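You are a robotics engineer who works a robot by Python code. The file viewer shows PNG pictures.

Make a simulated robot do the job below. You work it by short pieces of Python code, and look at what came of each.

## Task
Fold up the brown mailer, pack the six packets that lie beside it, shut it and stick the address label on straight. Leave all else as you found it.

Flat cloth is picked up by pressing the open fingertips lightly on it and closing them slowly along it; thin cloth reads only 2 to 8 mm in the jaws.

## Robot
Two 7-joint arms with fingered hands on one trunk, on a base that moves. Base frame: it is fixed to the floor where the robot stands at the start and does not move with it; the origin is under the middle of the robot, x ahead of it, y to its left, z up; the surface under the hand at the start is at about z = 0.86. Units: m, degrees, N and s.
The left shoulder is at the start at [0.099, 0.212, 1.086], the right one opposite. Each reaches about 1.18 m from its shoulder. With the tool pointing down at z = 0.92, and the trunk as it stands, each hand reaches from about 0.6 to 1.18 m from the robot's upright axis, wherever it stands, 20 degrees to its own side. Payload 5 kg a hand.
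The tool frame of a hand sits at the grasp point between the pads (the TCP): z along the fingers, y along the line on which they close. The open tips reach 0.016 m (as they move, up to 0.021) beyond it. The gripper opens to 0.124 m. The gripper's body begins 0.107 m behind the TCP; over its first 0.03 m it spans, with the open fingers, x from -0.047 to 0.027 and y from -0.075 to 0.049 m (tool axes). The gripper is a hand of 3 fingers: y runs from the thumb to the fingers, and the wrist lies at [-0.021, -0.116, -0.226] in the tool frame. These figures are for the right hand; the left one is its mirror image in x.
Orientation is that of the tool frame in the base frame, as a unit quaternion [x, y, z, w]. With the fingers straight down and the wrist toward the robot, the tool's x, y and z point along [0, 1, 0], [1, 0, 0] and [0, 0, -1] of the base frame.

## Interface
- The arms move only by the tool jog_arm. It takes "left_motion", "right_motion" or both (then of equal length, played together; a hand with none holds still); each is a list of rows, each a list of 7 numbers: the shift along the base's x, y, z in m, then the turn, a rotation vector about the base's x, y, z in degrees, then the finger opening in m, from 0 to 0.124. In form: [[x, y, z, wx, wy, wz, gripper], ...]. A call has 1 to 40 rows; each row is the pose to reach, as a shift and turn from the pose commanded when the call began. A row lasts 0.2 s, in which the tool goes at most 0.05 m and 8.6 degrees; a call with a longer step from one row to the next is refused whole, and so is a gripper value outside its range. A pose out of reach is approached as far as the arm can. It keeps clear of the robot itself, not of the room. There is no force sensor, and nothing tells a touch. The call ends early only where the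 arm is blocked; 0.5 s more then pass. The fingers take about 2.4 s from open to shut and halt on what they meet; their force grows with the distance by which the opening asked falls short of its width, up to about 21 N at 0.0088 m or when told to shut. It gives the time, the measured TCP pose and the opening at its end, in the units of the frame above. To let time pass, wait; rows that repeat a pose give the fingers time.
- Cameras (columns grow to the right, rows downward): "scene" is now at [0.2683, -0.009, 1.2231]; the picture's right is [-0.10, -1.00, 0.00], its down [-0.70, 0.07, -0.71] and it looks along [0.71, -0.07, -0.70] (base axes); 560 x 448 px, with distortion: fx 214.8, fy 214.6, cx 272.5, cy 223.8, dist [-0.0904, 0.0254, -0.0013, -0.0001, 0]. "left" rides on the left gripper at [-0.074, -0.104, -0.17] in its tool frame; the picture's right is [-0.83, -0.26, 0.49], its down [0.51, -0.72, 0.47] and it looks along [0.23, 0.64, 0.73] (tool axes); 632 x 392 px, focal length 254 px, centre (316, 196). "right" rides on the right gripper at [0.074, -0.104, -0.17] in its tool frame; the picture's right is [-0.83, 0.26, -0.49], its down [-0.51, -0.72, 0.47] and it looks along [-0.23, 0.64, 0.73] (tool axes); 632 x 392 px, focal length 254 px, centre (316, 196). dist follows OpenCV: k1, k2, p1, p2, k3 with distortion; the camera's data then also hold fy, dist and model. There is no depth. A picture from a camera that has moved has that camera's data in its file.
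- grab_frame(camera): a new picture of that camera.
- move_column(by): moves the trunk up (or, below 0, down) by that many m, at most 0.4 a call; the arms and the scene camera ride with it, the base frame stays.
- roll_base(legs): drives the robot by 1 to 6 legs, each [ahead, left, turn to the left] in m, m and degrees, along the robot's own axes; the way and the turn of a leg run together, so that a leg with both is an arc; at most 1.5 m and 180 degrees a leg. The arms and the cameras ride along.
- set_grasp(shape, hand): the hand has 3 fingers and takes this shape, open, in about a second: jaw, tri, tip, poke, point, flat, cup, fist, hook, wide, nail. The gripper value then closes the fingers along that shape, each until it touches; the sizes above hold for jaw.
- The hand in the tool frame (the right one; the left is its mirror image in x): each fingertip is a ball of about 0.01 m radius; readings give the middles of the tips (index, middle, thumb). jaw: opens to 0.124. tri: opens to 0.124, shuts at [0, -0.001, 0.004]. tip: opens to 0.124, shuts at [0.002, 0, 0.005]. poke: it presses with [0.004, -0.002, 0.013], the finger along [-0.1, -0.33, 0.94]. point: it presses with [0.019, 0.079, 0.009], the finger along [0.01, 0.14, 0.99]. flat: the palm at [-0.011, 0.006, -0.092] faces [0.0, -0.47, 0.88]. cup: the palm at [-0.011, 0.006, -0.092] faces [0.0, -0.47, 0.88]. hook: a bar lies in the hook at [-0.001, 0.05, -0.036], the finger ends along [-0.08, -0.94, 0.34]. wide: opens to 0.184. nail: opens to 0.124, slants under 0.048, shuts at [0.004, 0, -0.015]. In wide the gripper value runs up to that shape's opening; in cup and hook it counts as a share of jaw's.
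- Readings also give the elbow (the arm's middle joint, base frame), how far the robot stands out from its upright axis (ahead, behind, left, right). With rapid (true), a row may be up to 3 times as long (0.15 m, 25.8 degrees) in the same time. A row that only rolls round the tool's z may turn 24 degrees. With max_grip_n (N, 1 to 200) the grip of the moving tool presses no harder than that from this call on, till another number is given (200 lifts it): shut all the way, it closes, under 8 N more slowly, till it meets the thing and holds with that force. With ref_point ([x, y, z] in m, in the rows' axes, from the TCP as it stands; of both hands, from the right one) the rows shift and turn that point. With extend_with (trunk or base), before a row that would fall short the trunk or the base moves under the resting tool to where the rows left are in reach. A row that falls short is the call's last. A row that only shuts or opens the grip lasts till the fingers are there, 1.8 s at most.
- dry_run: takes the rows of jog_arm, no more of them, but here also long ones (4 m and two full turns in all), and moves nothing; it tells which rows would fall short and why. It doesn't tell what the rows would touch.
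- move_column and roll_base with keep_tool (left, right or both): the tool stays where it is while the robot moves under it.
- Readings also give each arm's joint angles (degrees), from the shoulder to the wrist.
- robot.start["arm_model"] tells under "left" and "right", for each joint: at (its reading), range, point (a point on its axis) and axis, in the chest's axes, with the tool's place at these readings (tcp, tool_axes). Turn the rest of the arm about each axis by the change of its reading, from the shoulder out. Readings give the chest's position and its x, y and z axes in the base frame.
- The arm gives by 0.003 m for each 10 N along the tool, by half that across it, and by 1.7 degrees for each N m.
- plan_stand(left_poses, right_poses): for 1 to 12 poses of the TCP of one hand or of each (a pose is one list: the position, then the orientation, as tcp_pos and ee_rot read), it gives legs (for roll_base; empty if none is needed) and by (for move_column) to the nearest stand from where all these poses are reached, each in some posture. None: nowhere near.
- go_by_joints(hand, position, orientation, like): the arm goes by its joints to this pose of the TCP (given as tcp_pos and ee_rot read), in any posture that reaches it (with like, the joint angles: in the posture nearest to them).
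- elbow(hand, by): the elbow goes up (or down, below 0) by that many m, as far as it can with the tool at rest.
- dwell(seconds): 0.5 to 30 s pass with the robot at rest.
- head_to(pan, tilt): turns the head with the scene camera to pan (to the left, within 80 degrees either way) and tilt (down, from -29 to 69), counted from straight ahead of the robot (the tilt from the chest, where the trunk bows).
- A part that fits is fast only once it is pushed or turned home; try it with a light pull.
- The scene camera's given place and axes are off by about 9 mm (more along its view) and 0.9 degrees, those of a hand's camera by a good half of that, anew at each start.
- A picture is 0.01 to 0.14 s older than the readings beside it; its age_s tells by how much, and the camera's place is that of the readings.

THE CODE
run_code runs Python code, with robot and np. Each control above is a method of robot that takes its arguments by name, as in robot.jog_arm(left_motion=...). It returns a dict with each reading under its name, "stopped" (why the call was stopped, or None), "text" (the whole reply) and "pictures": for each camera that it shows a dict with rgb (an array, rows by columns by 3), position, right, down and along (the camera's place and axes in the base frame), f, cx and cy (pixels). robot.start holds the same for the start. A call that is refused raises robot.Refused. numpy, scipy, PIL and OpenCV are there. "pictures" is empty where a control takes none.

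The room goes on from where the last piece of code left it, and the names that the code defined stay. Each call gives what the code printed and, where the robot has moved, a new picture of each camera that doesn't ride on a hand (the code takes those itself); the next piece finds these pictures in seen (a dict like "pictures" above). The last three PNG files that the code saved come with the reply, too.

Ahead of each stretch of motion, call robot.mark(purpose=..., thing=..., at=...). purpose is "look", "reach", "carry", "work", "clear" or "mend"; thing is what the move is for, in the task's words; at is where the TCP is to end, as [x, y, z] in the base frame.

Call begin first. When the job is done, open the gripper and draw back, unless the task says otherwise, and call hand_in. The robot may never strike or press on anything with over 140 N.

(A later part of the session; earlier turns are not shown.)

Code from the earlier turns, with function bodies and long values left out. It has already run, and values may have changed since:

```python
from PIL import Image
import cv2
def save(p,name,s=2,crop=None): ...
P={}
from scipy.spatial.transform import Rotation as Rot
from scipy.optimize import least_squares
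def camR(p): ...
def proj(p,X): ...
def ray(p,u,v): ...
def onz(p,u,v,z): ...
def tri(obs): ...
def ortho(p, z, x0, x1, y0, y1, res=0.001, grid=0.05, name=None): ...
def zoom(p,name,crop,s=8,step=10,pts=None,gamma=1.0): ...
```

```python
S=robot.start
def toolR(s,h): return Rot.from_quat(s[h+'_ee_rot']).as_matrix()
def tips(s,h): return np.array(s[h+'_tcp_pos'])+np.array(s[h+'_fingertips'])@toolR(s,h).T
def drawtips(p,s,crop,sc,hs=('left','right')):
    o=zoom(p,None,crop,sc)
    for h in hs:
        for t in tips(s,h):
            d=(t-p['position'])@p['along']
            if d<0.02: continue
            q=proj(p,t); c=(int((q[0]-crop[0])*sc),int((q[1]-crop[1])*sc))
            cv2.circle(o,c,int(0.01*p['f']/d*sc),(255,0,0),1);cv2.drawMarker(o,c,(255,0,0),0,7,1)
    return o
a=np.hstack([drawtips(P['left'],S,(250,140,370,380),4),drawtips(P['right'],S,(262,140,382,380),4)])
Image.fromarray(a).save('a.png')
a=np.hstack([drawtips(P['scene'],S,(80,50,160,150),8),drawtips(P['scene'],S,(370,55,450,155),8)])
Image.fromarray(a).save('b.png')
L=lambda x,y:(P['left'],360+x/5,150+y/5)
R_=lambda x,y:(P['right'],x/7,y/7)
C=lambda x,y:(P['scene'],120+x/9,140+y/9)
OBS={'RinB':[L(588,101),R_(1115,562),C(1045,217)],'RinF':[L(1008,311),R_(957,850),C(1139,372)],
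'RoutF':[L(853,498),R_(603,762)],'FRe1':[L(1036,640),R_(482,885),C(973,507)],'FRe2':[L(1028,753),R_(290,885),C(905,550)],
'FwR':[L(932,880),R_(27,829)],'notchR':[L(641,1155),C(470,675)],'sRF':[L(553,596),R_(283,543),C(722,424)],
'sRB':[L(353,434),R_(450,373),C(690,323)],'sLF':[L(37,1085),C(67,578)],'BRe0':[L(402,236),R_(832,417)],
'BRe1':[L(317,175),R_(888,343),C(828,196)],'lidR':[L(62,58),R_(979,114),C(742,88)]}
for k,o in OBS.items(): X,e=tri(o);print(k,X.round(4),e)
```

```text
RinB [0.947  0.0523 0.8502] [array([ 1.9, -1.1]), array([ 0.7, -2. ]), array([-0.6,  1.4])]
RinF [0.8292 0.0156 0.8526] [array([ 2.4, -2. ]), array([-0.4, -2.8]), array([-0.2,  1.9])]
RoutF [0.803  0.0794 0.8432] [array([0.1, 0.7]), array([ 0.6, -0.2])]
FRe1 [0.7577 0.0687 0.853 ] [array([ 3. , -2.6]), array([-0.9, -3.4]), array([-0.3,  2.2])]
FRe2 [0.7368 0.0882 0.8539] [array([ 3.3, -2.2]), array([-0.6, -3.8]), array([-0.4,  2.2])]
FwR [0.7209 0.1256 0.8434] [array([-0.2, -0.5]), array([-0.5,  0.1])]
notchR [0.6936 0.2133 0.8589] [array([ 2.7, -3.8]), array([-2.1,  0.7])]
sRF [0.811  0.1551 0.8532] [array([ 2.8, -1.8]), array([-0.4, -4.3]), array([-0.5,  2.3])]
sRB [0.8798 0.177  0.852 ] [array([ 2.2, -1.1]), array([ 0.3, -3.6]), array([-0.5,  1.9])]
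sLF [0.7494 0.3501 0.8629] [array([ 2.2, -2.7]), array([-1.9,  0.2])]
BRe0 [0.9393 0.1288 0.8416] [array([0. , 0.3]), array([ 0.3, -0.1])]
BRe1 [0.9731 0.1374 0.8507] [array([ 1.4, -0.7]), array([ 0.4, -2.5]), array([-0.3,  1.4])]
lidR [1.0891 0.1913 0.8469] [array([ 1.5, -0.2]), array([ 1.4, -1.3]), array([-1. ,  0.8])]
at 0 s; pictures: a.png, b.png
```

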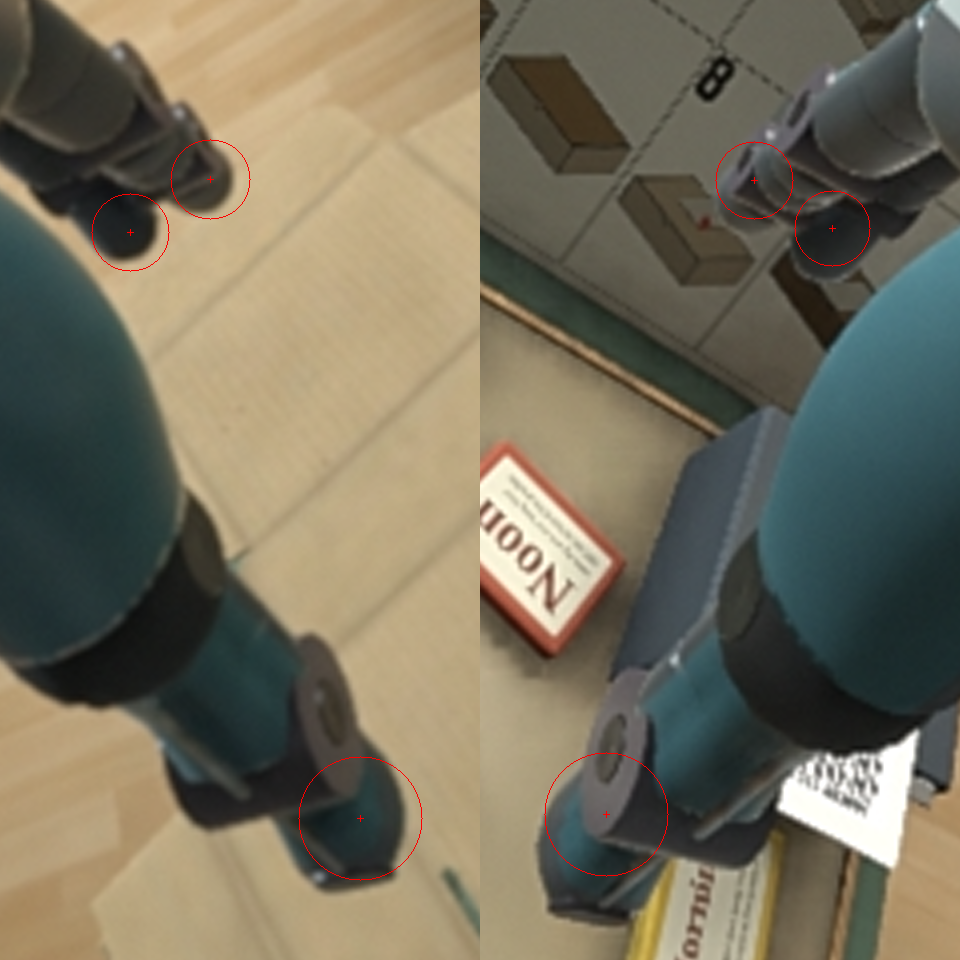

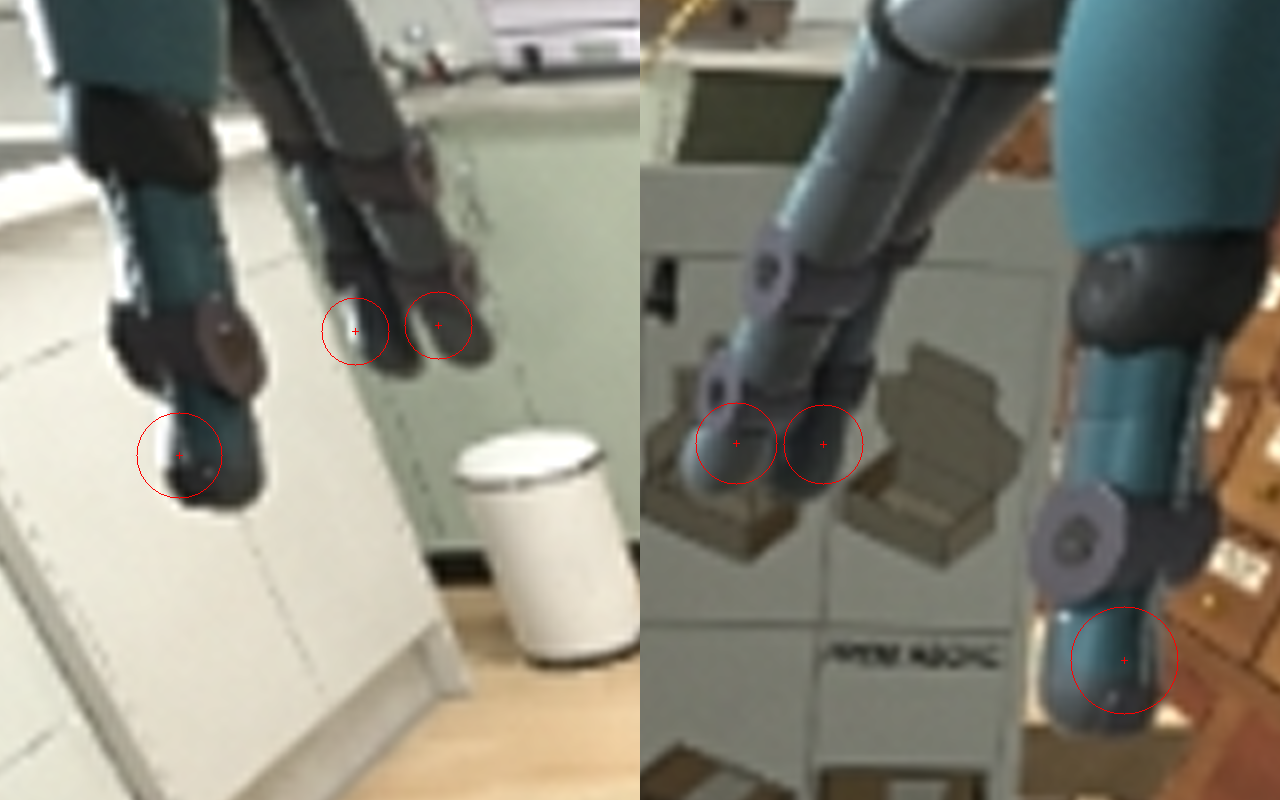

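```python
CAL={c:np.zeros(6) for c in ('left','right','scene')}
for c in P: P[c]['cam']=c
def corr(p,cal=None):
    if 'raw' in p: p=p['raw']
    d=(cal or CAL)[p['cam']]
    R0=camR(p); R1=Rot.from_rotvec(d[3:]).as_matrix()@R0
    q=dict(p);q['raw']=p;q['position']=p['position']+d[:3]@R0;q['right'],q['down'],q['along']=R1
    return q
def hp(im,s1=1.0,s2=10):
    g=cv2.cvtColor(im,cv2.COLOR_RGB2GRAY).astype(np.float32)
    return cv2.GaussianBlur(g,(0,0),s1)-cv2.GaussianBlur(g,(0,0),s2)
def automatch(pa,pb,z,box,res=0.001,w=18,sr=25,n=80,thr=0.85,blur=1.5):
    x0,x1,y0,y1=box
    A=ortho(pa,z,*box,res,0);B=ortho(pb,z,*box,res,0)
    va=cv2.erode((A.sum(2)>0).astype(np.uint8),np.ones((2*w+9,)*2));vb=cv2.erode((B.sum(2)>0).astype(np.uint8),np.ones((2*w+9,)*2))
    a=hp(A,blur);b=hp(B,blur)
    cs=cv2.goodFeaturesToTrack(a,n,0.003,w,mask=va*vb,blockSize=9)
    out=[]
    if cs is None: return out
    for c,r in cs[:,0].astype(int):
        if min(r,c)<w+sr or r+w+sr>=a.shape[0] or c+w+sr>=a.shape[1]: continue
        m=cv2.matchTemplate(b[r-w-sr:r+w+sr+1,c-w-sr:c+w+sr+1],a[r-w:r+w+1,c-w:c+w+1],cv2.TM_CCOEFF_NORMED)
        _,v,_,(j,i)=cv2.minMaxLoc(m)
        if v<thr or min(i,j)<1 or max(i,j)>=2*sr: continue
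        di=0.5*(m[i-1,j]-m[i+1,j])/(m[i-1,j]-2*v+m[i+1,j]);dj=0.5*(m[i,j-1]-m[i,j+1])/(m[i,j-1]-2*v+m[i,j+1])
        Xa=[x1-r*res,y1-c*res,z];Xb=[x1-(r+i+di-sr)*res,y1-(c+j+dj-sr)*res,z]
        out.append([(pa,*proj(pa,Xa)),(pb,*proj(pb,Xb))])
    return out
h2=lambda c,x,y:(P[c],(x+.5)/2-.5,(y+.5)/2-.5)
TR=list(OBS.values())
TR+=[[h2('scene',293,216),h2('left',384,202)],[h2('scene',440,295),h2('left',815,295),h2('right',329,68)],[h2('scene',516,250),h2('left',886,122)],
 [h2('scene',614,493),h2('right',157,620)],[h2('scene',587,368),h2('right',403,351)],[h2('scene',574,359),h2('right',407,319)],
 [h2('scene',690,107),h2('right',961,69)],[h2('scene',401,141),h2('left',429,24)],[h2('scene',401,178),h2('left',461,72)],[h2('scene',403,211),h2('left',492,109)]][:7]
for a,b in (('left','scene'),('right','scene'),('left','right')):
    m=automatch(P[a],P[b],0.847,(0.48,1.15,-0.45,0.6));print(a,b,len(m));TR+=m
tl=tips(S,'left');trr=tips(S,'right')
KN=[(P['left'],250+202/4,140+180/4,tl[0],1),(P['left'],250+124/4,140+228/4,tl[1],1),(P['left'],250+350/4,140+825/4,tl[2],2),
(P['right'],262+265/4,140+200/4,trr[0],1),(P['right'],262+346/4,140+247/4,trr[1],1),(P['right'],262+112/4,140+857/4,trr[2],2),
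(P['scene'],80+215/8,50+465/8,tl[2],.7),(P['scene'],80+390/8,50+347/8,tl[1],.7),(P['scene'],80+465/8,50+338/8,tl[0],.7),
(P['scene'],370+78/8,55+460/8,trr[0],.7),(P['scene'],370+168/8,55+462/8,trr[1],.7),(P['scene'],370+460/8,55+683/8,trr[2],.7)]
def nrm(p,u,v):
    d=camR(p)@ray(p,u,v);return d/d[2]
def BA(TR,KN,verbose=True):
    names=['left','right','scene']
    ob=[(i,p.get('raw',p),nrm(p,u,v)) for i,t in enumerate(TR) for p,u,v in t]
    idx=np.array([o[0] for o in ob]);ci=np.array([names.index(o[1]['cam']) for o in ob]);R0=np.array([camR(o[1]) for o in ob]);p0=np.array([o[1]['position'] for o in ob]);nn=np.array([o[2] for o in ob]);ff=np.array([o[1]['f'] for o in ob])
    def f(x,full=False):
        x=x.reshape(3,6);R=Rot.from_rotvec(x[:,3:]).as_matrix()[ci]@R0;pos=p0+np.einsum('ni,nij->nj',x[ci,:3],R0)
        d=np.einsum('ni,nij->nj',nn,R);d/=np.linalg.norm(d,axis=1)[:,None]
        M=np.eye(3)-d[:,:,None]*d[:,None,:];A=np.zeros((len(TR),3,3));b=np.zeros((len(TR),3))
        np.add.at(A,idx,M);np.add.at(b,idx,np.einsum('nij,nj->ni',M,pos));X=np.linalg.solve(A+1e-9*np.eye(3),b[...,None])[...,0]
        c=np.einsum('nij,nj->ni',R,X[idx]-pos);e=(c[:,:2]/c[:,2:]-nn[:,:2])*ff[:,None]
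        cal=dict(zip(names,x))
        k=[(proj(corr(p,cal),Xk)-[u,v])/s for p,u,v,Xk,s in KN]
        if full: return X,e,k
        sg=np.array([[.003]*3+[.006]*3]*2+[[.005,.005,.008]+[.01]*3])
        return np.concatenate([e.ravel()/0.5,np.ravel(k),(x/sg).ravel()])
    r=least_squares(f,np.concatenate([CAL[n] for n in names]),loss='soft_l1',x_scale=0.005)
    for n,x in zip(names,r.x.reshape(3,6)):
        CAL[n]=x
        if verbose: print(n,(x[:3]*1000).round(1),np.degrees(x[3:]).round(2))
    X,e,k=f(r.x,True)
    if verbose: print('median px',np.median(np.abs(e)).round(2),'known',np.round(k,1).tolist())
    return X
X=BA(TR,KN)
for k,x in zip(OBS,X): print(k,x.round(4))
print(np.round(X[len(OBS):],3))
```

```text
left scene 16
right scene 13
left right 38
left [ 1.9 -1.  -1.4] [-0.01  0.02  0.48]
right [ 3.7 -5.8 -2.5] [-0.03  0.45 -0.37]
scene [ 1.8  1.8 -9.5] [-0.02  0.19  0.37]
median px 0.09 known [[0.6, 0.8], [-0.0, 1.8], [-0.9, -0.6], [0.5, 1.0], [-0.3, 1.0], [0.6, -1.9], [0.3, -0.3], [-0.8, -1.3], [0.2, -0.7], [1.1, 0.1], [0.3, -0.1], [-1.1, -1.1]]
RinB [0.9452 0.0541 0.8571]
RinF [0.8288 0.0172 0.8588]
RoutF [0.8014 0.0793 0.8585]
FRe1 [0.7575 0.07   0.859 ]
FRe2 [0.7366 0.0895 0.8599]
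FwR [0.7209 0.1241 0.86  ]
notchR [0.6917 0.213  0.8586]
sRF [0.8098 0.1561 0.8599]
sRB [0.8778 0.178  0.8591]
sLF [0.7467 0.3512 0.8618]
BRe0 [0.934  0.1276 0.8574]
BRe1 [0.9704 0.1388 0.8581]
lidR [1.0853 0.1927 0.8544]
[[ 4.139e+00  1.696e+00  2.440e-01]
 [ 1.058e+00  1.200e-01  8.720e-01]
 [ 1.179e+00 -3.300e-02  9.060e-01]
 [ 5.530e-01 -1.130e-01  8.650e-01]
 [ 7.930e-01 -1.230e-01  8.660e-01]
 [ 8.280e-01 -1.080e-01  8.610e-01]
 [ 4.564e+00 -1.628e+00  8.930e-01]
 [ 8.210e-01  1.600e-01  8.610e-01]
 [ 8.910e-01  1.810e-01  8.590e-01]
 [ 8.310e-01  2.200e-02  8.590e-01]
 [ 8.060e-01  7.700e-02  8.590e-01]
 [ 8.660e-01  1.740e-01  8.610e-01]
 [ 7.380e-01  9.000e-02  8.590e-01]
 [ 9.430e-01  5.600e-02  8.570e-01]
 [ 9.720e-01  2.080e-01  8.590e-01]
 [ 7.220e-01  1.260e-01  8.600e-01]
 [ 7.580e-01  7.300e-02  8.600e-01]
 [ 9.350e-01  1.310e-01  8.580e-01]
 [ 9.700e-01  1.400e-01  8.580e-01]
 [ 1.034e+00 -5.600e-02  8.540e-01]
 [ 8.120e-01  5.200e-02  8.590e-01]
 [ 1.090e+00  6.400e-02  8.430e-01]
 [ 1.031e+00 -9.300e-02  8.550e-01]
 [ 5.770e-01 -3.040e-01  8.730e-01]
 [ 5.800e-01 -2.560e-01  8.720e-01]
 [ 6.740e-01 -2.710e-01  8.720e-01]
 [ 1.051e+00  1.150e-01  8.520e-01]
 [ 8.890e-01  1.820e-01  8.590e-01]
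 [ 8.310e-01  2.100e-02  8.580e-01]
 [ 7.580e-01  7.100e-02  8.600e-01]
 [ 8.660e-01  1.750e-01  8.590e-01]
 [ 9.730e-01  2.110e-01  8.570e-01]
 [ 1.048e+00  1.800e-01  8.520e-01]
 [ 9.080e-01  4.100e-02  8.580e-01]
 [ 7.370e-01  9.000e-02  8.590e-01]
 [ 9.700e-01  1.410e-01  8.590e-01]
 [ 8.220e-01  1.600e-01  8.600e-01]
 [ 7.980e-01  1.520e-01  8.600e-01]
 [ 8.910e-01  1.810e-01  8.580e-01]
 [ 8.320e-01  2.100e-02  8.580e-01]
 [ 8.060e-01  7.700e-02  8.580e-01]
 [ 8.670e-01  1.740e-01  8.590e-01]
 [ 7.380e-01  9.000e-02  8.600e-01]
 [ 7.830e-01  1.430e-01  8.590e-01]
 [ 9.420e-01  5.600e-02  8.580e-01]
 [ 9.730e-01  2.070e-01  8.580e-01]
 [ 7.580e-01  7.300e-02  8.590e-01]
 [ 9.350e-01  1.320e-01  8.580e-01]
 [ 9.120e-01  1.870e-01  8.590e-01]
 [ 9.690e-01  1.410e-01  8.590e-01]
 [ 1.027e+00 -5.100e-02  8.610e-01]
 [ 9.110e-01  4.300e-02  8.580e-01]
 [ 8.130e-01  5.000e-02  8.560e-01]
 [ 1.064e+00  7.400e-02  8.730e-01]
 [ 1.063e+00  3.800e-02  8.730e-01]
 [ 1.024e+00  6.100e-02  8.740e-01]
 [ 1.059e+00 -3.600e-02  8.650e-01]
 [ 1.069e+00  9.400e-02  8.630e-01]
 [ 8.630e-01  2.700e-02  8.590e-01]
 [ 1.075e+00  5.800e-02  8.740e-01]
 [ 9.270e-01  1.080e-01  8.560e-01]
 [ 1.102e+00 -1.350e-01  8.330e-01]
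 [ 1.080e+00  9.000e-03  8.500e-01]
 [ 7.850e-01  1.200e-01  8.590e-01]
 [ 1.075e+00 -2.560e-01  8.530e-01]
 [ 1.069e+00  7.000e-03  8.730e-01]
 [ 1.045e+00  2.000e-02  8.470e-01]
 [ 7.850e-01  9.200e-02  8.590e-01]
 [ 1.048e+00  9.400e-02  8.500e-01]
 [ 1.076e+00 -3.000e-02  8.730e-01]
 [ 1.031e+00  1.000e-03  8.550e-01]
 [ 9.750e-01  1.720e-01  8.580e-01]
 [ 9.500e-01  1.990e-01  8.580e-01]
 [ 8.250e-01  7.100e-02  8.580e-01]]
at 0 s; pictures: none, as the robot has not moved
```

```python
def frame(c,ang,z=0.856):
    # box frame: u right, v to the back (heading ang), w up
    a=np.radians(ang);T=np.eye(4);T[:3,0]=[np.sin(a),-np.cos(a),0];T[:3,1]=[np.cos(a),np.sin(a),0];T[:3,3]=[c[0],c[1],z];return T
def b2w(T,x): return np.asarray(x,float)@T[:3,:3].T+T[:3,3]
def w2b(T,x): return (np.asarray(x,float)-T[:3,3])@T[:3,:3]
def bortho(p,T,w,u0,u1,v0,v1,res=0.0005,grid=0.02,name=None):
    U,V=np.meshgrid(np.arange(u0,u1,res),np.arange(v1,v0,-res))
    uv=proj(corr(p),b2w(T,np.stack([U,V,np.full_like(U,w)],-1))).astype(np.float32)
    im=cv2.remap(p['rgb'],uv[...,0],uv[...,1],cv2.INTER_CUBIC)
    if grid:
        us=np.arange(np.ceil(u0/grid-1e-6),u1/grid)*grid;vs=np.arange(np.ceil(v0/grid-1e-6),v1/grid)*grid
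        for v in vs:
            r=int(round((v1-v)/res));cv2.putText(im,'%d'%round(v*1000),(0,r+4),0,0.35,(255,0,0),1)
            for u in us: cv2.drawMarker(im,(int(round((u-u0)/res)),r),(255,0,0),0,3,1)
        for u in us: cv2.putText(im,'%d'%round(u*1000),(int((u-u0)/res)-12,10),0,0.35,(255,0,0),1)
    if name: Image.fromarray(im).save(name)
    return im
sRF,sRB,sLF=X[7],X[8],X[9]
ang=np.degrees(np.arctan2(-(sLF-sRF)[0],(sLF-sRF)[1]));cen=(sLF+sRB)/2;print(ang,cen,np.linalg.norm(sLF-sRF),np.linalg.norm(sRB-sRF))
T=frame(cen,ang)
bortho(P['left'],T,0.0035,-0.27,0.27,-0.15,0.34,name='a.png')
bortho(P['scene'],T,0.0035,-0.27,0.27,-0.15,0.34,name='b.png')
ortho(corr(P['scene']),0.856,0.45,1.25,-0.6,0.75,0.001,name='c.png');
```

```text
17.944764874360477 [0.81221906 0.26457379 0.8604666 ] 0.20498679081191373 0.07138716559692473
at 0 s; pictures: a.png, b.png, c.png
```

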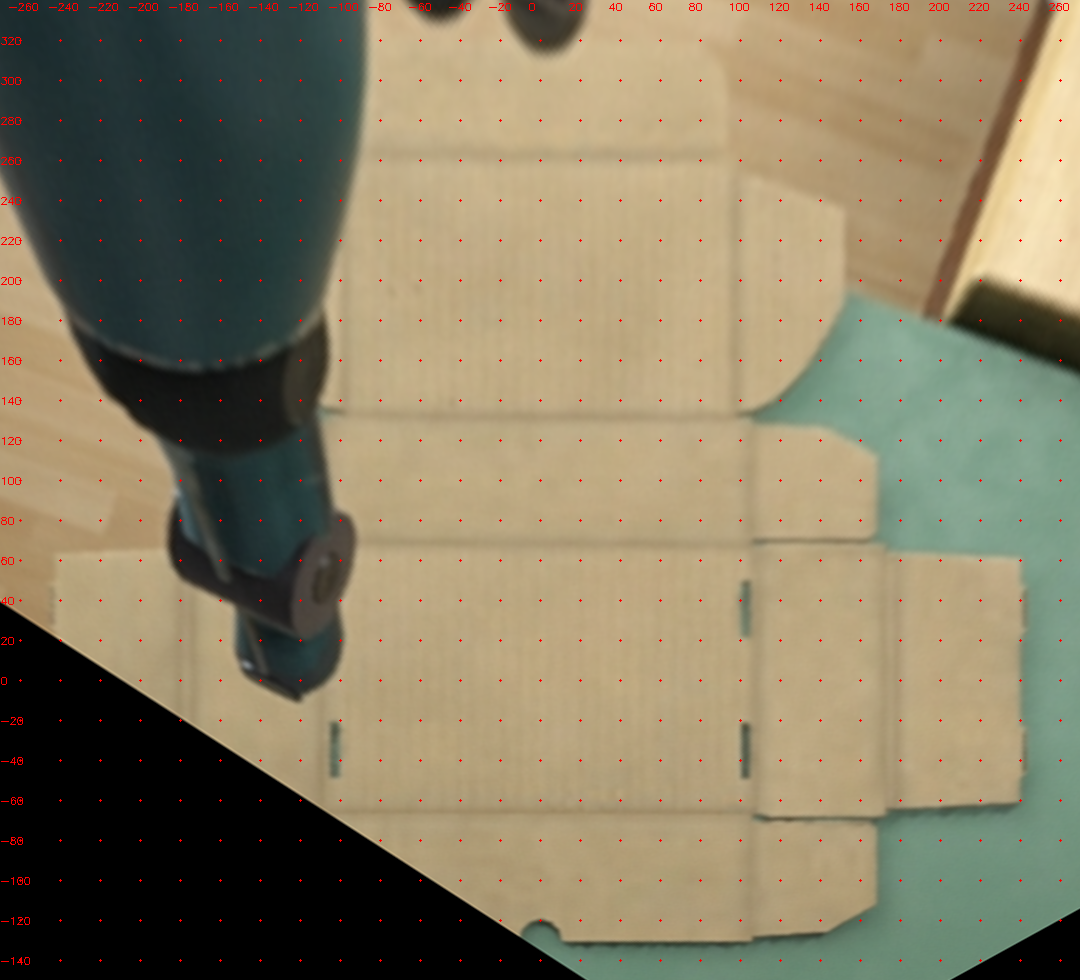

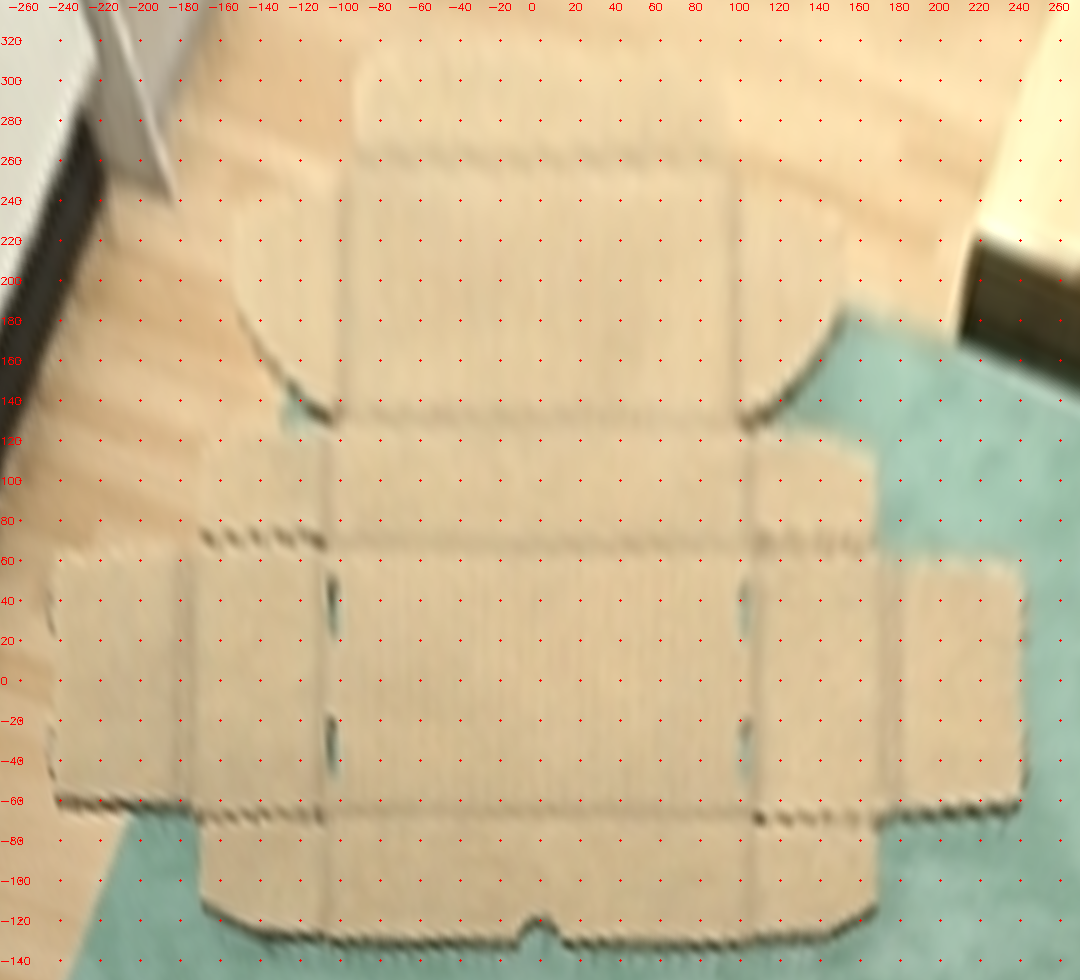

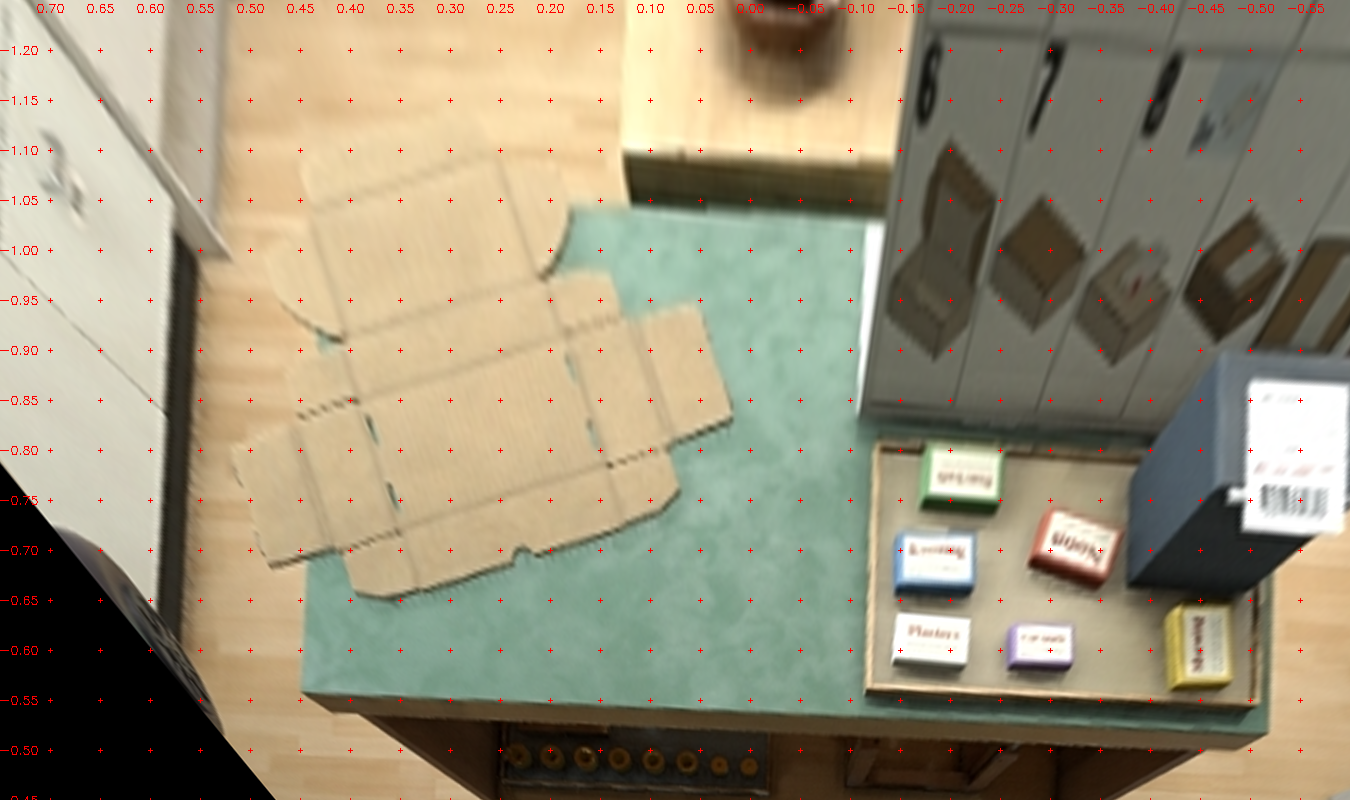

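```python
sc=corr(P['scene']);rc=corr(P['right'])
Rr=toolR(S,'right');pr=np.array(S['right_tcp_pos'])
for n,(a,b) in {'thIP':((592,655),(1073,545)),'thMCP':((655,580),(1100,295)),'iDIP':((667,362),(720,390)),'iPIP':((690,330),(768,272))}.items():
    Xp,e=tri([(rc,(a[0]+.5)/2-.5,(a[1]+.5)/2-.5),(sc,370+(b[0]-640)/8,55+b[1]/8)]);print(n,((Xp-pr)@Rr).round(4),e)
for n,(x,y) in {'thumbbase':(888,75),'iMCP':(812,110),'palmtop':(1000,20)}.items():
    d=ray(sc,x/2,y/2)@Rr;o=(sc['position']-pr)@Rr;print(n,(o+d*(0.0-o[0])/d[0]).round(3))
AM=S['arm_model']
def fk(h,q,chest=None):
    m=AM[h];R=np.eye(3);t=np.zeros(3);pts=[];axs=[]
    for i in range(7):
        p=R@np.array(m['point'][i])+t;a=R@np.array(m['axis'][i]);pts.append(p);axs.append(a)
        Ri=Rot.from_rotvec(a/np.linalg.norm(a)*np.radians(q[i]-m['at'][i])).as_matrix()
        R=Ri@R;t=Ri@(t-p)+p
    cp,cR=chest
    return cp+cR@(R@np.array(m['tcp'])+t),cR@R@np.array(m['tool_axes']).T,cp+np.array(pts)@cR.T
def chest_of(s): return np.array(s['chest position']),np.array(s['chest axes']).T
def ik(h,pos,R,q0,chest,wq=0.002):
    rg=np.array(AM[h]['range']);q0=np.clip(q0,rg[:,0]+.1,rg[:,1]-.1)
    def f(q):
        p,Rq,_=fk(h,q,chest)
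        return np.concatenate([(p-pos)*100,Rot.from_matrix(Rq@R.T).as_rotvec()*30,(q-q0)*wq,0.02*np.maximum(0,15-np.minimum(q-rg[:,0],rg[:,1]-q))])
    r=least_squares(f,q0,bounds=(rg[:,0],rg[:,1]));e=f(r.x)
    return r.x,np.linalg.norm(e[:3])/100,np.degrees(np.linalg.norm(e[3:6])/30)
for h in ('left','right'): print(fk(h,S[h+'_joint angles'],chest_of(S)))
zoom(P['scene'],'a.png',(370,0,560,160),6)
zoom(P['scene'],'b.png',(0,0,190,300),4);
```

```text
thIP [ 0.0112 -0.0637 -0.0208] [array([0.1, 0.1]), array([-0.,  0.])]
thMCP [ 0.0174 -0.0512 -0.0613] [array([-0.3, -0.5]), array([0.3, 0. ])]
iDIP [ 0.0143  0.0706 -0.0118] [array([-0.5, -1.1]), array([0.5, 0.3])]
iPIP [ 0.0183  0.062  -0.0413] [array([0.4, 1.1]), array([-0.4, -0.3])]
thumbbase [ 0.    -0.015 -0.121]
iMCP [ 0.     0.06  -0.095]
palmtop [ 0.    -0.08  -0.142]
(array([0.81309084, 0.27945401, 1.1118358 ]), array([[-3.17954927e-04,  1.00002220e+00, -1.15973210e-03],
       [ 1.00000003e+00,  3.24856659e-04,  3.04028654e-04],
       [ 3.04419014e-04, -1.15963318e-03, -1.00002233e+00]]), array([[0.098248  , 0.1278    , 1.0857    ],
       [0.098248  , 0.2116    , 1.0857    ],
       [0.21065117, 0.29147919, 1.04595005],
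       [0.4916565 , 0.46562444, 0.98149588],
       [0.57831334, 0.42512726, 1.0915673 ],
       [0.69752611, 0.30073508, 1.33751096],
       [0.73053255, 0.30068112, 1.29354136]]))
(array([ 0.63183209, -0.28401417,  1.09948356]), array([[-4.06257444e-04,  9.99966777e-01,  5.28823202e-04],
       [ 9.99999833e-01,  4.30535479e-04, -5.08598931e-04],
       [-5.47379001e-04,  5.28574224e-04, -9.99966780e-01]]), array([[ 0.098248  , -0.1281    ,  1.0857    ],
       [ 0.098248  , -0.2118    ,  1.0857    ],
       [ 0.17253622, -0.33237279,  1.06205493],
       [ 0.37033383, -0.6031893 ,  1.03106951],
       [ 0.43679508, -0.52058821,  1.13116599],
       [ 0.51585482, -0.30522859,  1.32497452],
       [ 0.54901891, -0.30522017,  1.28104017]]))
at 0 s; pictures: a.png, b.png
```

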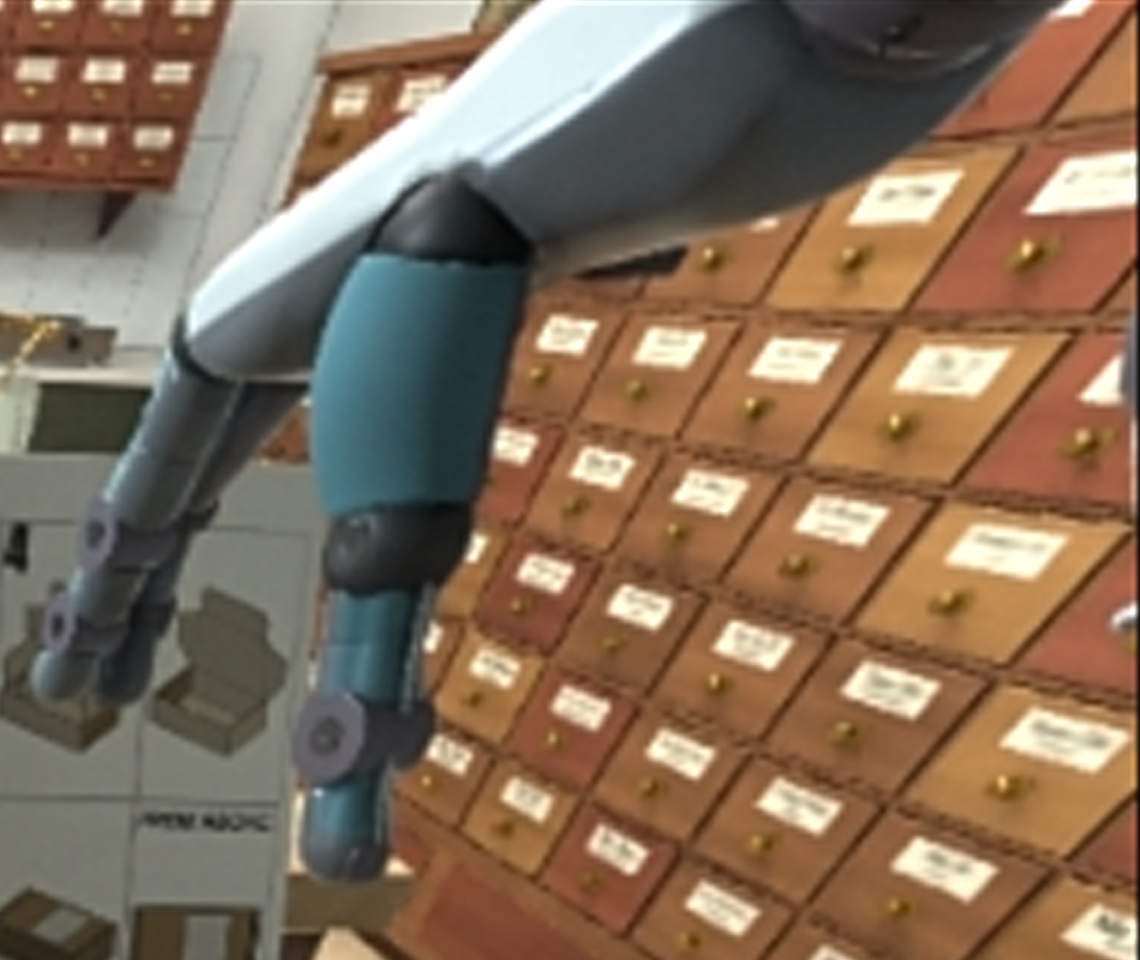

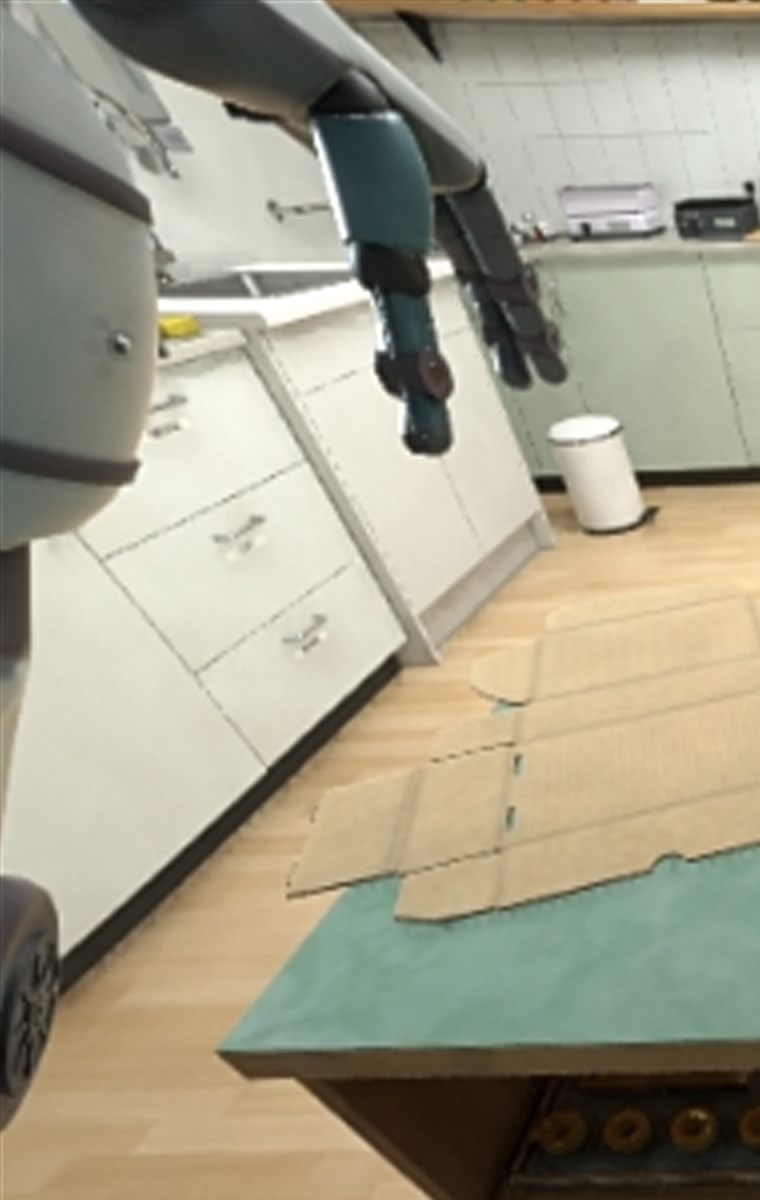

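```python
from scipy.spatial.transform import Slerp
def unit(a): a=np.asarray(a,float);return a/np.linalg.norm(a)
def zy(z,y):
    z=unit(z);y=np.asarray(y,float);y=unit(y-z*(y@z));return np.stack([np.cross(y,z),y,z],1)
sd=lambda a:np.sin(np.radians(a));cd=lambda a:np.cos(np.radians(a))
def rot(ax,a): return Rot.from_rotvec(unit(ax)*np.radians(a)).as_matrix()
U,V,W=np.eye(3)
def chest_at(x,y,hd,dz=0):
    cp,cR=chest_of(S);Rz=rot(W,hd);return Rz@cp+[x,y,dz],Rz@cR
T2=frame((0.662,0.29),18)
seqL=[('start',(-0.25,0.05,0.25),zy(-W,V)),('pre',(-0.2,0.17,0.03),zy(U,cd(60)*V-sd(60)*W)),('lid0',(-0.135,0.18,0.02),zy(U,cd(60)*V-sd(60)*W)),('lid90',(-0.09,0.04,0.09),zy(U,V)),('lid120',(-0.09,-0.01,0.08),zy(U,V)),
('out',(-0.25,-0.1,0.08),zy([0.7,0.3,-0.5],[0,1,0.3])),('fr0',(-0.09,-0.125,-0.02),zy([0.6,0.6,-0.45],[0,1,0.5])),('fr1',(-0.07,-0.05,0.06),zy([0.4,0.6,-0.7],[0,1,0.5])),
('ear',(-0.13,0,0.03),zy([1,0,-1],V)),('wing',(-0.23,0,-0.02),zy([1,0,-0.4],V)),('top',(-0.1,0,0.12),zy([1,0,-1],[0.5,1,0.5])),('pinch',(-0.105,0,0.03),zy(-W,U))]
seqR=[('start',(0.2,0,0.25),zy(-W,V)),('drag0',(0.02,0.10,0.01),zy([0,sd(35),-cd(35)],-U)),('drag1',(0,-0.04,0.01),zy([0,sd(35),-cd(35)],-U)),('hold',(0.03,0.01,0.01),zy(-W,-U)),('ear',(0.13,0,0.03),zy([-1,0,-1],V)),('wing',(0.23,0,0.02),zy([-1,0,-0.5],V)),('top',(0.1,0,0.12),zy([-1,0,-1],[-0.5,1,0.5])),('pinch',(0.105,0,0.03),zy(-W,-U))]
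for dz in (0,0.1):
  ch=chest_at(-0.061,0.056,18,dz)
  for h,seq in (('left',seqL),('right',seqR)):
    q=np.array(S[h+'_joint angles'])
    for n,p,R in seq:
        q,ep,er=ik(h,b2w(T2,p),T2[:3,:3]@R,q,ch);pts=fk(h,q,ch)[2]
        print(dz,h,n,q.round(0),round(ep,3),round(er,1),'elb',pts[3].round(2),'wr',pts[5].round(2))
r=robot.dry_run(left_motion=[[0,0,-0.1,0,0,0,0.1]]);print(r.keys(),r['text'])
```

```text
0 left start [ 119.   45.  -48.  100.   62. -101.   41.] 0.0 0.0 elb [0.21 0.7  1.07] wr [0.52 0.53 1.33]
0 left pre [ 86.  34. -25.  71.  93. -77.  87.] 0.0 0.0 elb [0.2  0.63 0.85] wr [0.62 0.72 0.98]
0 left lid0 [ 87.  30. -28.  72.  90. -74.  90.] 0.0 0.0 elb [0.23 0.61 0.84] wr [0.65 0.66 0.97]
0 left lid90 [ 61.  27. -11. 105.  86. -45.  49.] 0.0 0.0 elb [0.1  0.56 0.71] wr [0.49 0.57 0.92]
0 left lid120 [ 55.  29.  -9. 112.  85. -44.  51.] 0.0 0.0 elb [0.06 0.56 0.7 ] wr [0.44 0.55 0.91]
0 left out [ 38.  44.  12. 131.  68. -50.  41.] 0.0 0.0 elb [-0.09  0.62  0.75] wr [0.27 0.61 1.  ]
0 left fr0 [ 26.  11.  -4. 139.  25. -37.  26.] 0.0 0.0 elb [-0.1   0.36  0.62] wr [0.27 0.39 0.85]
0 left fr1 [ 50.   7. -11. 137.   9. -70.  27.] 0.0 0.0 elb [0.09 0.38 0.63] wr [0.35 0.37 0.99]
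0 left ear [ 65.   9.   5. 115.  45. -97.  35.] 0.0 0.0 elb [0.19 0.44 0.69] wr [0.46 0.54 1.03]
0 left wing [ 59.   6.  24. 104.  64. -92.  25.] 0.0 0.0 elb [0.15 0.41 0.66] wr [0.41 0.68 0.9 ]
0 left top [ 73.   7.   8. 110.  63. -94.   7.] 0.0 0.0 elb [0.24 0.44 0.73] wr [0.49 0.57 1.08]
0 left pinch [  91.   28.  -31.   93.   83. -101.  -41.] 0.0 0.0 elb [0.26 0.6  0.86] wr [0.61 0.51 1.11]
0 right start [ 125.   47.  -56.  108. -113.  101. -129.] 0.0 0.0 elb [ 0.53 -0.32  1.1 ] wr [0.62 0.04 1.33]
0 right drag0 [ 162.   22. -147.   99. -160.   -5. -128.] 0.0 0.2 elb [ 0.51 -0.15  1.33] wr [0.69 0.16 1.06]
0 right drag1 [ 161.   34. -136.  121. -133.   16. -160.] 0.0 0.0 elb [ 0.51 -0.24  1.3 ] wr [0.55 0.13 1.06]
0 right hold [ 166.   24. -147.  114.  -95.    3. -172.] 0.054 22.2 elb [ 0.5  -0.18  1.34] wr [0.6  0.14 1.05]
0 right ear [ 150.   59. -126.  115. -109.   17.  -94.] 0.0 0.0 elb [ 0.46 -0.41  1.17] wr [ 0.65 -0.04  1.03]
0 right wing [ 154.   66. -141.  107. -153.  -15.  -46.] 0.0 0.0 elb [ 0.42 -0.46  1.16] wr [ 0.69 -0.17  0.96]
0 right top [ 161.   54. -137.  110. -153.  -14.  -71.] 0.0 0.0 elb [ 0.46 -0.39  1.24] wr [ 0.68 -0.04  1.08]
0 right pinch [ 160.   31. -147.   93. -164.  -40. -106.] 0.045 17.3 elb [ 0.52 -0.22  1.29] wr [0.76 0.07 1.06]
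0.1 left start [ 103.   43.  -38.  105.   52. -101.   39.] 0.0 0.0 elb [0.2  0.69 1.07] wr [0.52 0.53 1.33]
0.1 left pre [ 79.  24. -11.  66.  80. -82.  78.] 0.0 0.0 elb [0.21 0.57 0.89] wr [0.62 0.72 0.98]
0.1 left lid0 [ 79.  20. -13.  66.  78. -79.  81.] 0.0 0.0 elb [0.23 0.54 0.88] wr [0.65 0.66 0.97]
0.1 left lid90 [ 54.  13.   1. 100.  83. -57.  33.] 0.0 0.0 elb [0.1  0.44 0.75] wr [0.49 0.57 0.92]
0.1 left lid120 [ 48.  13.   2. 106.  83. -56.  35.] 0.0 0.0 elb [0.06 0.43 0.74] wr [0.44 0.55 0.91]
0.1 left out [ 34.  25.  17. 127.  68. -57.  21.] 0.0 0.0 elb [-0.08  0.5   0.76] wr [0.27 0.61 1.  ]
0.1 left fr0 [ 19.   4.  -1. 129.  44. -27.  -0.] 0.0 0.0 elb [-0.14  0.29  0.72] wr [0.27 0.39 0.85]
0.1 left fr1 [ 38.  -7.  -3. 133.  13. -57.   6.] 0.0 0.0 elb [0.03 0.25 0.71] wr [0.35 0.37 0.99]
0.1 left ear [ 58.   1.  11. 112.  39. -93.  21.] 0.0 0.0 elb [0.16 0.36 0.75] wr [0.46 0.54 1.03]
0.1 left wing [ 56.   0.  29.  98.  61. -91.  12.] 0.0 0.0 elb [0.14 0.37 0.75] wr [0.41 0.68 0.9 ]
0.1 left top [ 65.   1.  12. 108.  60. -93.  -5.] 0.0 0.0 elb [0.21 0.38 0.78] wr [0.49 0.57 1.08]
0.1 left pinch [  81.   24.  -26.   93.   74. -101.  -48.] 0.0 0.0 elb [0.23 0.56 0.89] wr [0.61 0.51 1.11]
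0.1 right start [ 108.   46.  -48.  114. -123.  100. -130.] 0.0 0.0 elb [ 0.52 -0.32  1.1 ] wr [0.62 0.04 1.33]
0.1 right drag0 [ 150.   25. -142.   97. -139.    0. -157.] 0.0 0.0 elb [ 0.55 -0.16  1.34] wr [0.69 0.16 1.06]
0.1 right drag1 [ 146.   36. -131.  119. -149.   20. -154.] 0.0 0.0 elb [ 0.55 -0.24  1.3 ] wr [0.55 0.13 1.06]
0.1 right hold [ 156.   24. -147.  109. -101.    1. -172.] 0.044 18.7 elb [ 0.53 -0.16  1.38] wr [0.62 0.14 1.07]
0.1 right ear [ 153.   48. -147.  112.  -28.   -9. -172.] 0.001 0.3 elb [ 0.5  -0.35  1.31] wr [ 0.65 -0.04  1.03]
0.1 right wing [ 138.   64. -135.  102. -136.  -18.  -69.] 0.0 0.0 elb [ 0.45 -0.44  1.21] wr [ 0.69 -0.17  0.96]
0.1 right top [ 145.   56. -128.  108. -149.  -12.  -84.] 0.0 0.0 elb [ 0.48 -0.39  1.26] wr [ 0.68 -0.04  1.08]
0.1 right pinch [ 152.   32. -147.   94. -164.  -32. -113.] 0.036 15.2 elb [ 0.54 -0.22  1.34] wr [0.74 0.06 1.06]
dict_keys(['stopped', 'text', 'every row is in reach', 'left fingertips at the last pose, as now bent (base frame)', 'pictures']) every row is in reach
left fingertips at the last pose, as now bent (base frame): [[0.885, 0.27, 1.008], [0.885, 0.295, 1.007], [0.742, 0.279, 1.011]]
at 0 s; pictures: scene
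```

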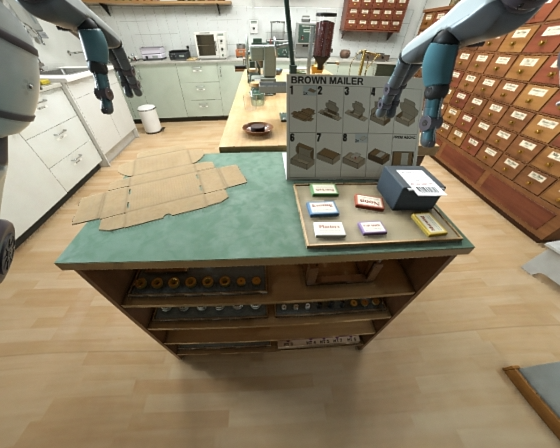

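```python
LOG=[]
def show(r,keys=('clock','stopped','left_tcp_pos','left_ee_rot','left_gripper_width','left_joint angles','left_elbow','right_tcp_pos','right_ee_rot','right_gripper_width','right_joint angles','right_elbow','robot x, y, heading','chest position','chest axes','head pan, tilt')):
    for k in keys:
        if k in r: print(k,r[k])
robot.mark(purpose='reach',thing='brown mailer',at=[0.63,-0.02,1.2])
r=robot.move_column(by=0.10);show(r)
def grab(c):
    r=robot.grab_frame(camera=c);p=r['pictures'][c];p['cam']=c;p['state']={k:v for k,v in r.items() if k!='pictures'};return p
P1={c:grab(c) for c in ('scene','left','right')}
print(P1['scene']['state'].keys())
r=robot.roll_base(legs=[[-0.04,0.065,18]]);show(r);ST=r
P2={c:grab(c) for c in ('scene','left','right')}
save(P1['right'],'a.png',2);save(P2['right'],'b.png',2);save(P2['left'],'c.png',2)
```

```text
clock 1.8
stopped None
left_tcp_pos [0.8143, 0.28, 1.2113]
left_ee_rot [0.707, 0.708, -0.003, -0.001]
left_gripper_width 0.1236
left_joint angles [102.2, 30.8, -21.8, 95.3, 41.9, -115.2, 23.9]
left_elbow [0.4902, 0.4451, 1.075]
right_tcp_pos [0.6344, -0.2834, 1.1986]
right_ee_rot [0.707, 0.707, -0.003, 0.0]
right_gripper_width 0.1238
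right_joint angles [108.7, 58.7, -38.8, 122.3, -107.1, 107.3, -130.0]
right_elbow [0.3517, -0.6079, 1.149]
robot x, y, heading [0.0001, 0.0031, -0.2]
chest position [0.0669, 0.0002, 1.1912]
chest axes [[0.8545, 0.0, -0.5194], [0.0, 1.0, 0.0], [0.5194, 0.0, 0.8545]]
head pan, tilt [-5.7, 44.4]
dict_keys(['stopped', 'text', 'taken'])
clock 3.9
stopped None
left_tcp_pos [0.6404, 0.5736, 1.2121]
left_ee_rot [0.589, 0.808, -0.002, 0.001]
left_gripper_width 0.1235
left_joint angles [102.2, 30.8, -21.8, 95.3, 41.9, -115.2, 23.9]
left_elbow [0.2811, 0.6317, 1.072]
right_tcp_pos [0.6404, -0.019, 1.1998]
right_ee_rot [0.588, 0.809, -0.002, 0.001]
right_gripper_width 0.1238
right_joint angles [108.8, 58.7, -38.8, 122.3, -107.1, 107.3, -130.0]
right_elbow [0.4707, -0.4111, 1.1478]
robot x, y, heading [-0.0444, 0.0553, 18.1]
chest position [0.0122, 0.0795, 1.1906]
chest axes [[0.8135, 0.2623, -0.5191], [-0.3066, 0.9518, 0.0005], [0.4942, 0.1588, 0.8547]]
head pan, tilt [-5.7, 44.4]
at 4 s; pictures: scene, a.png, b.png, c.png
```

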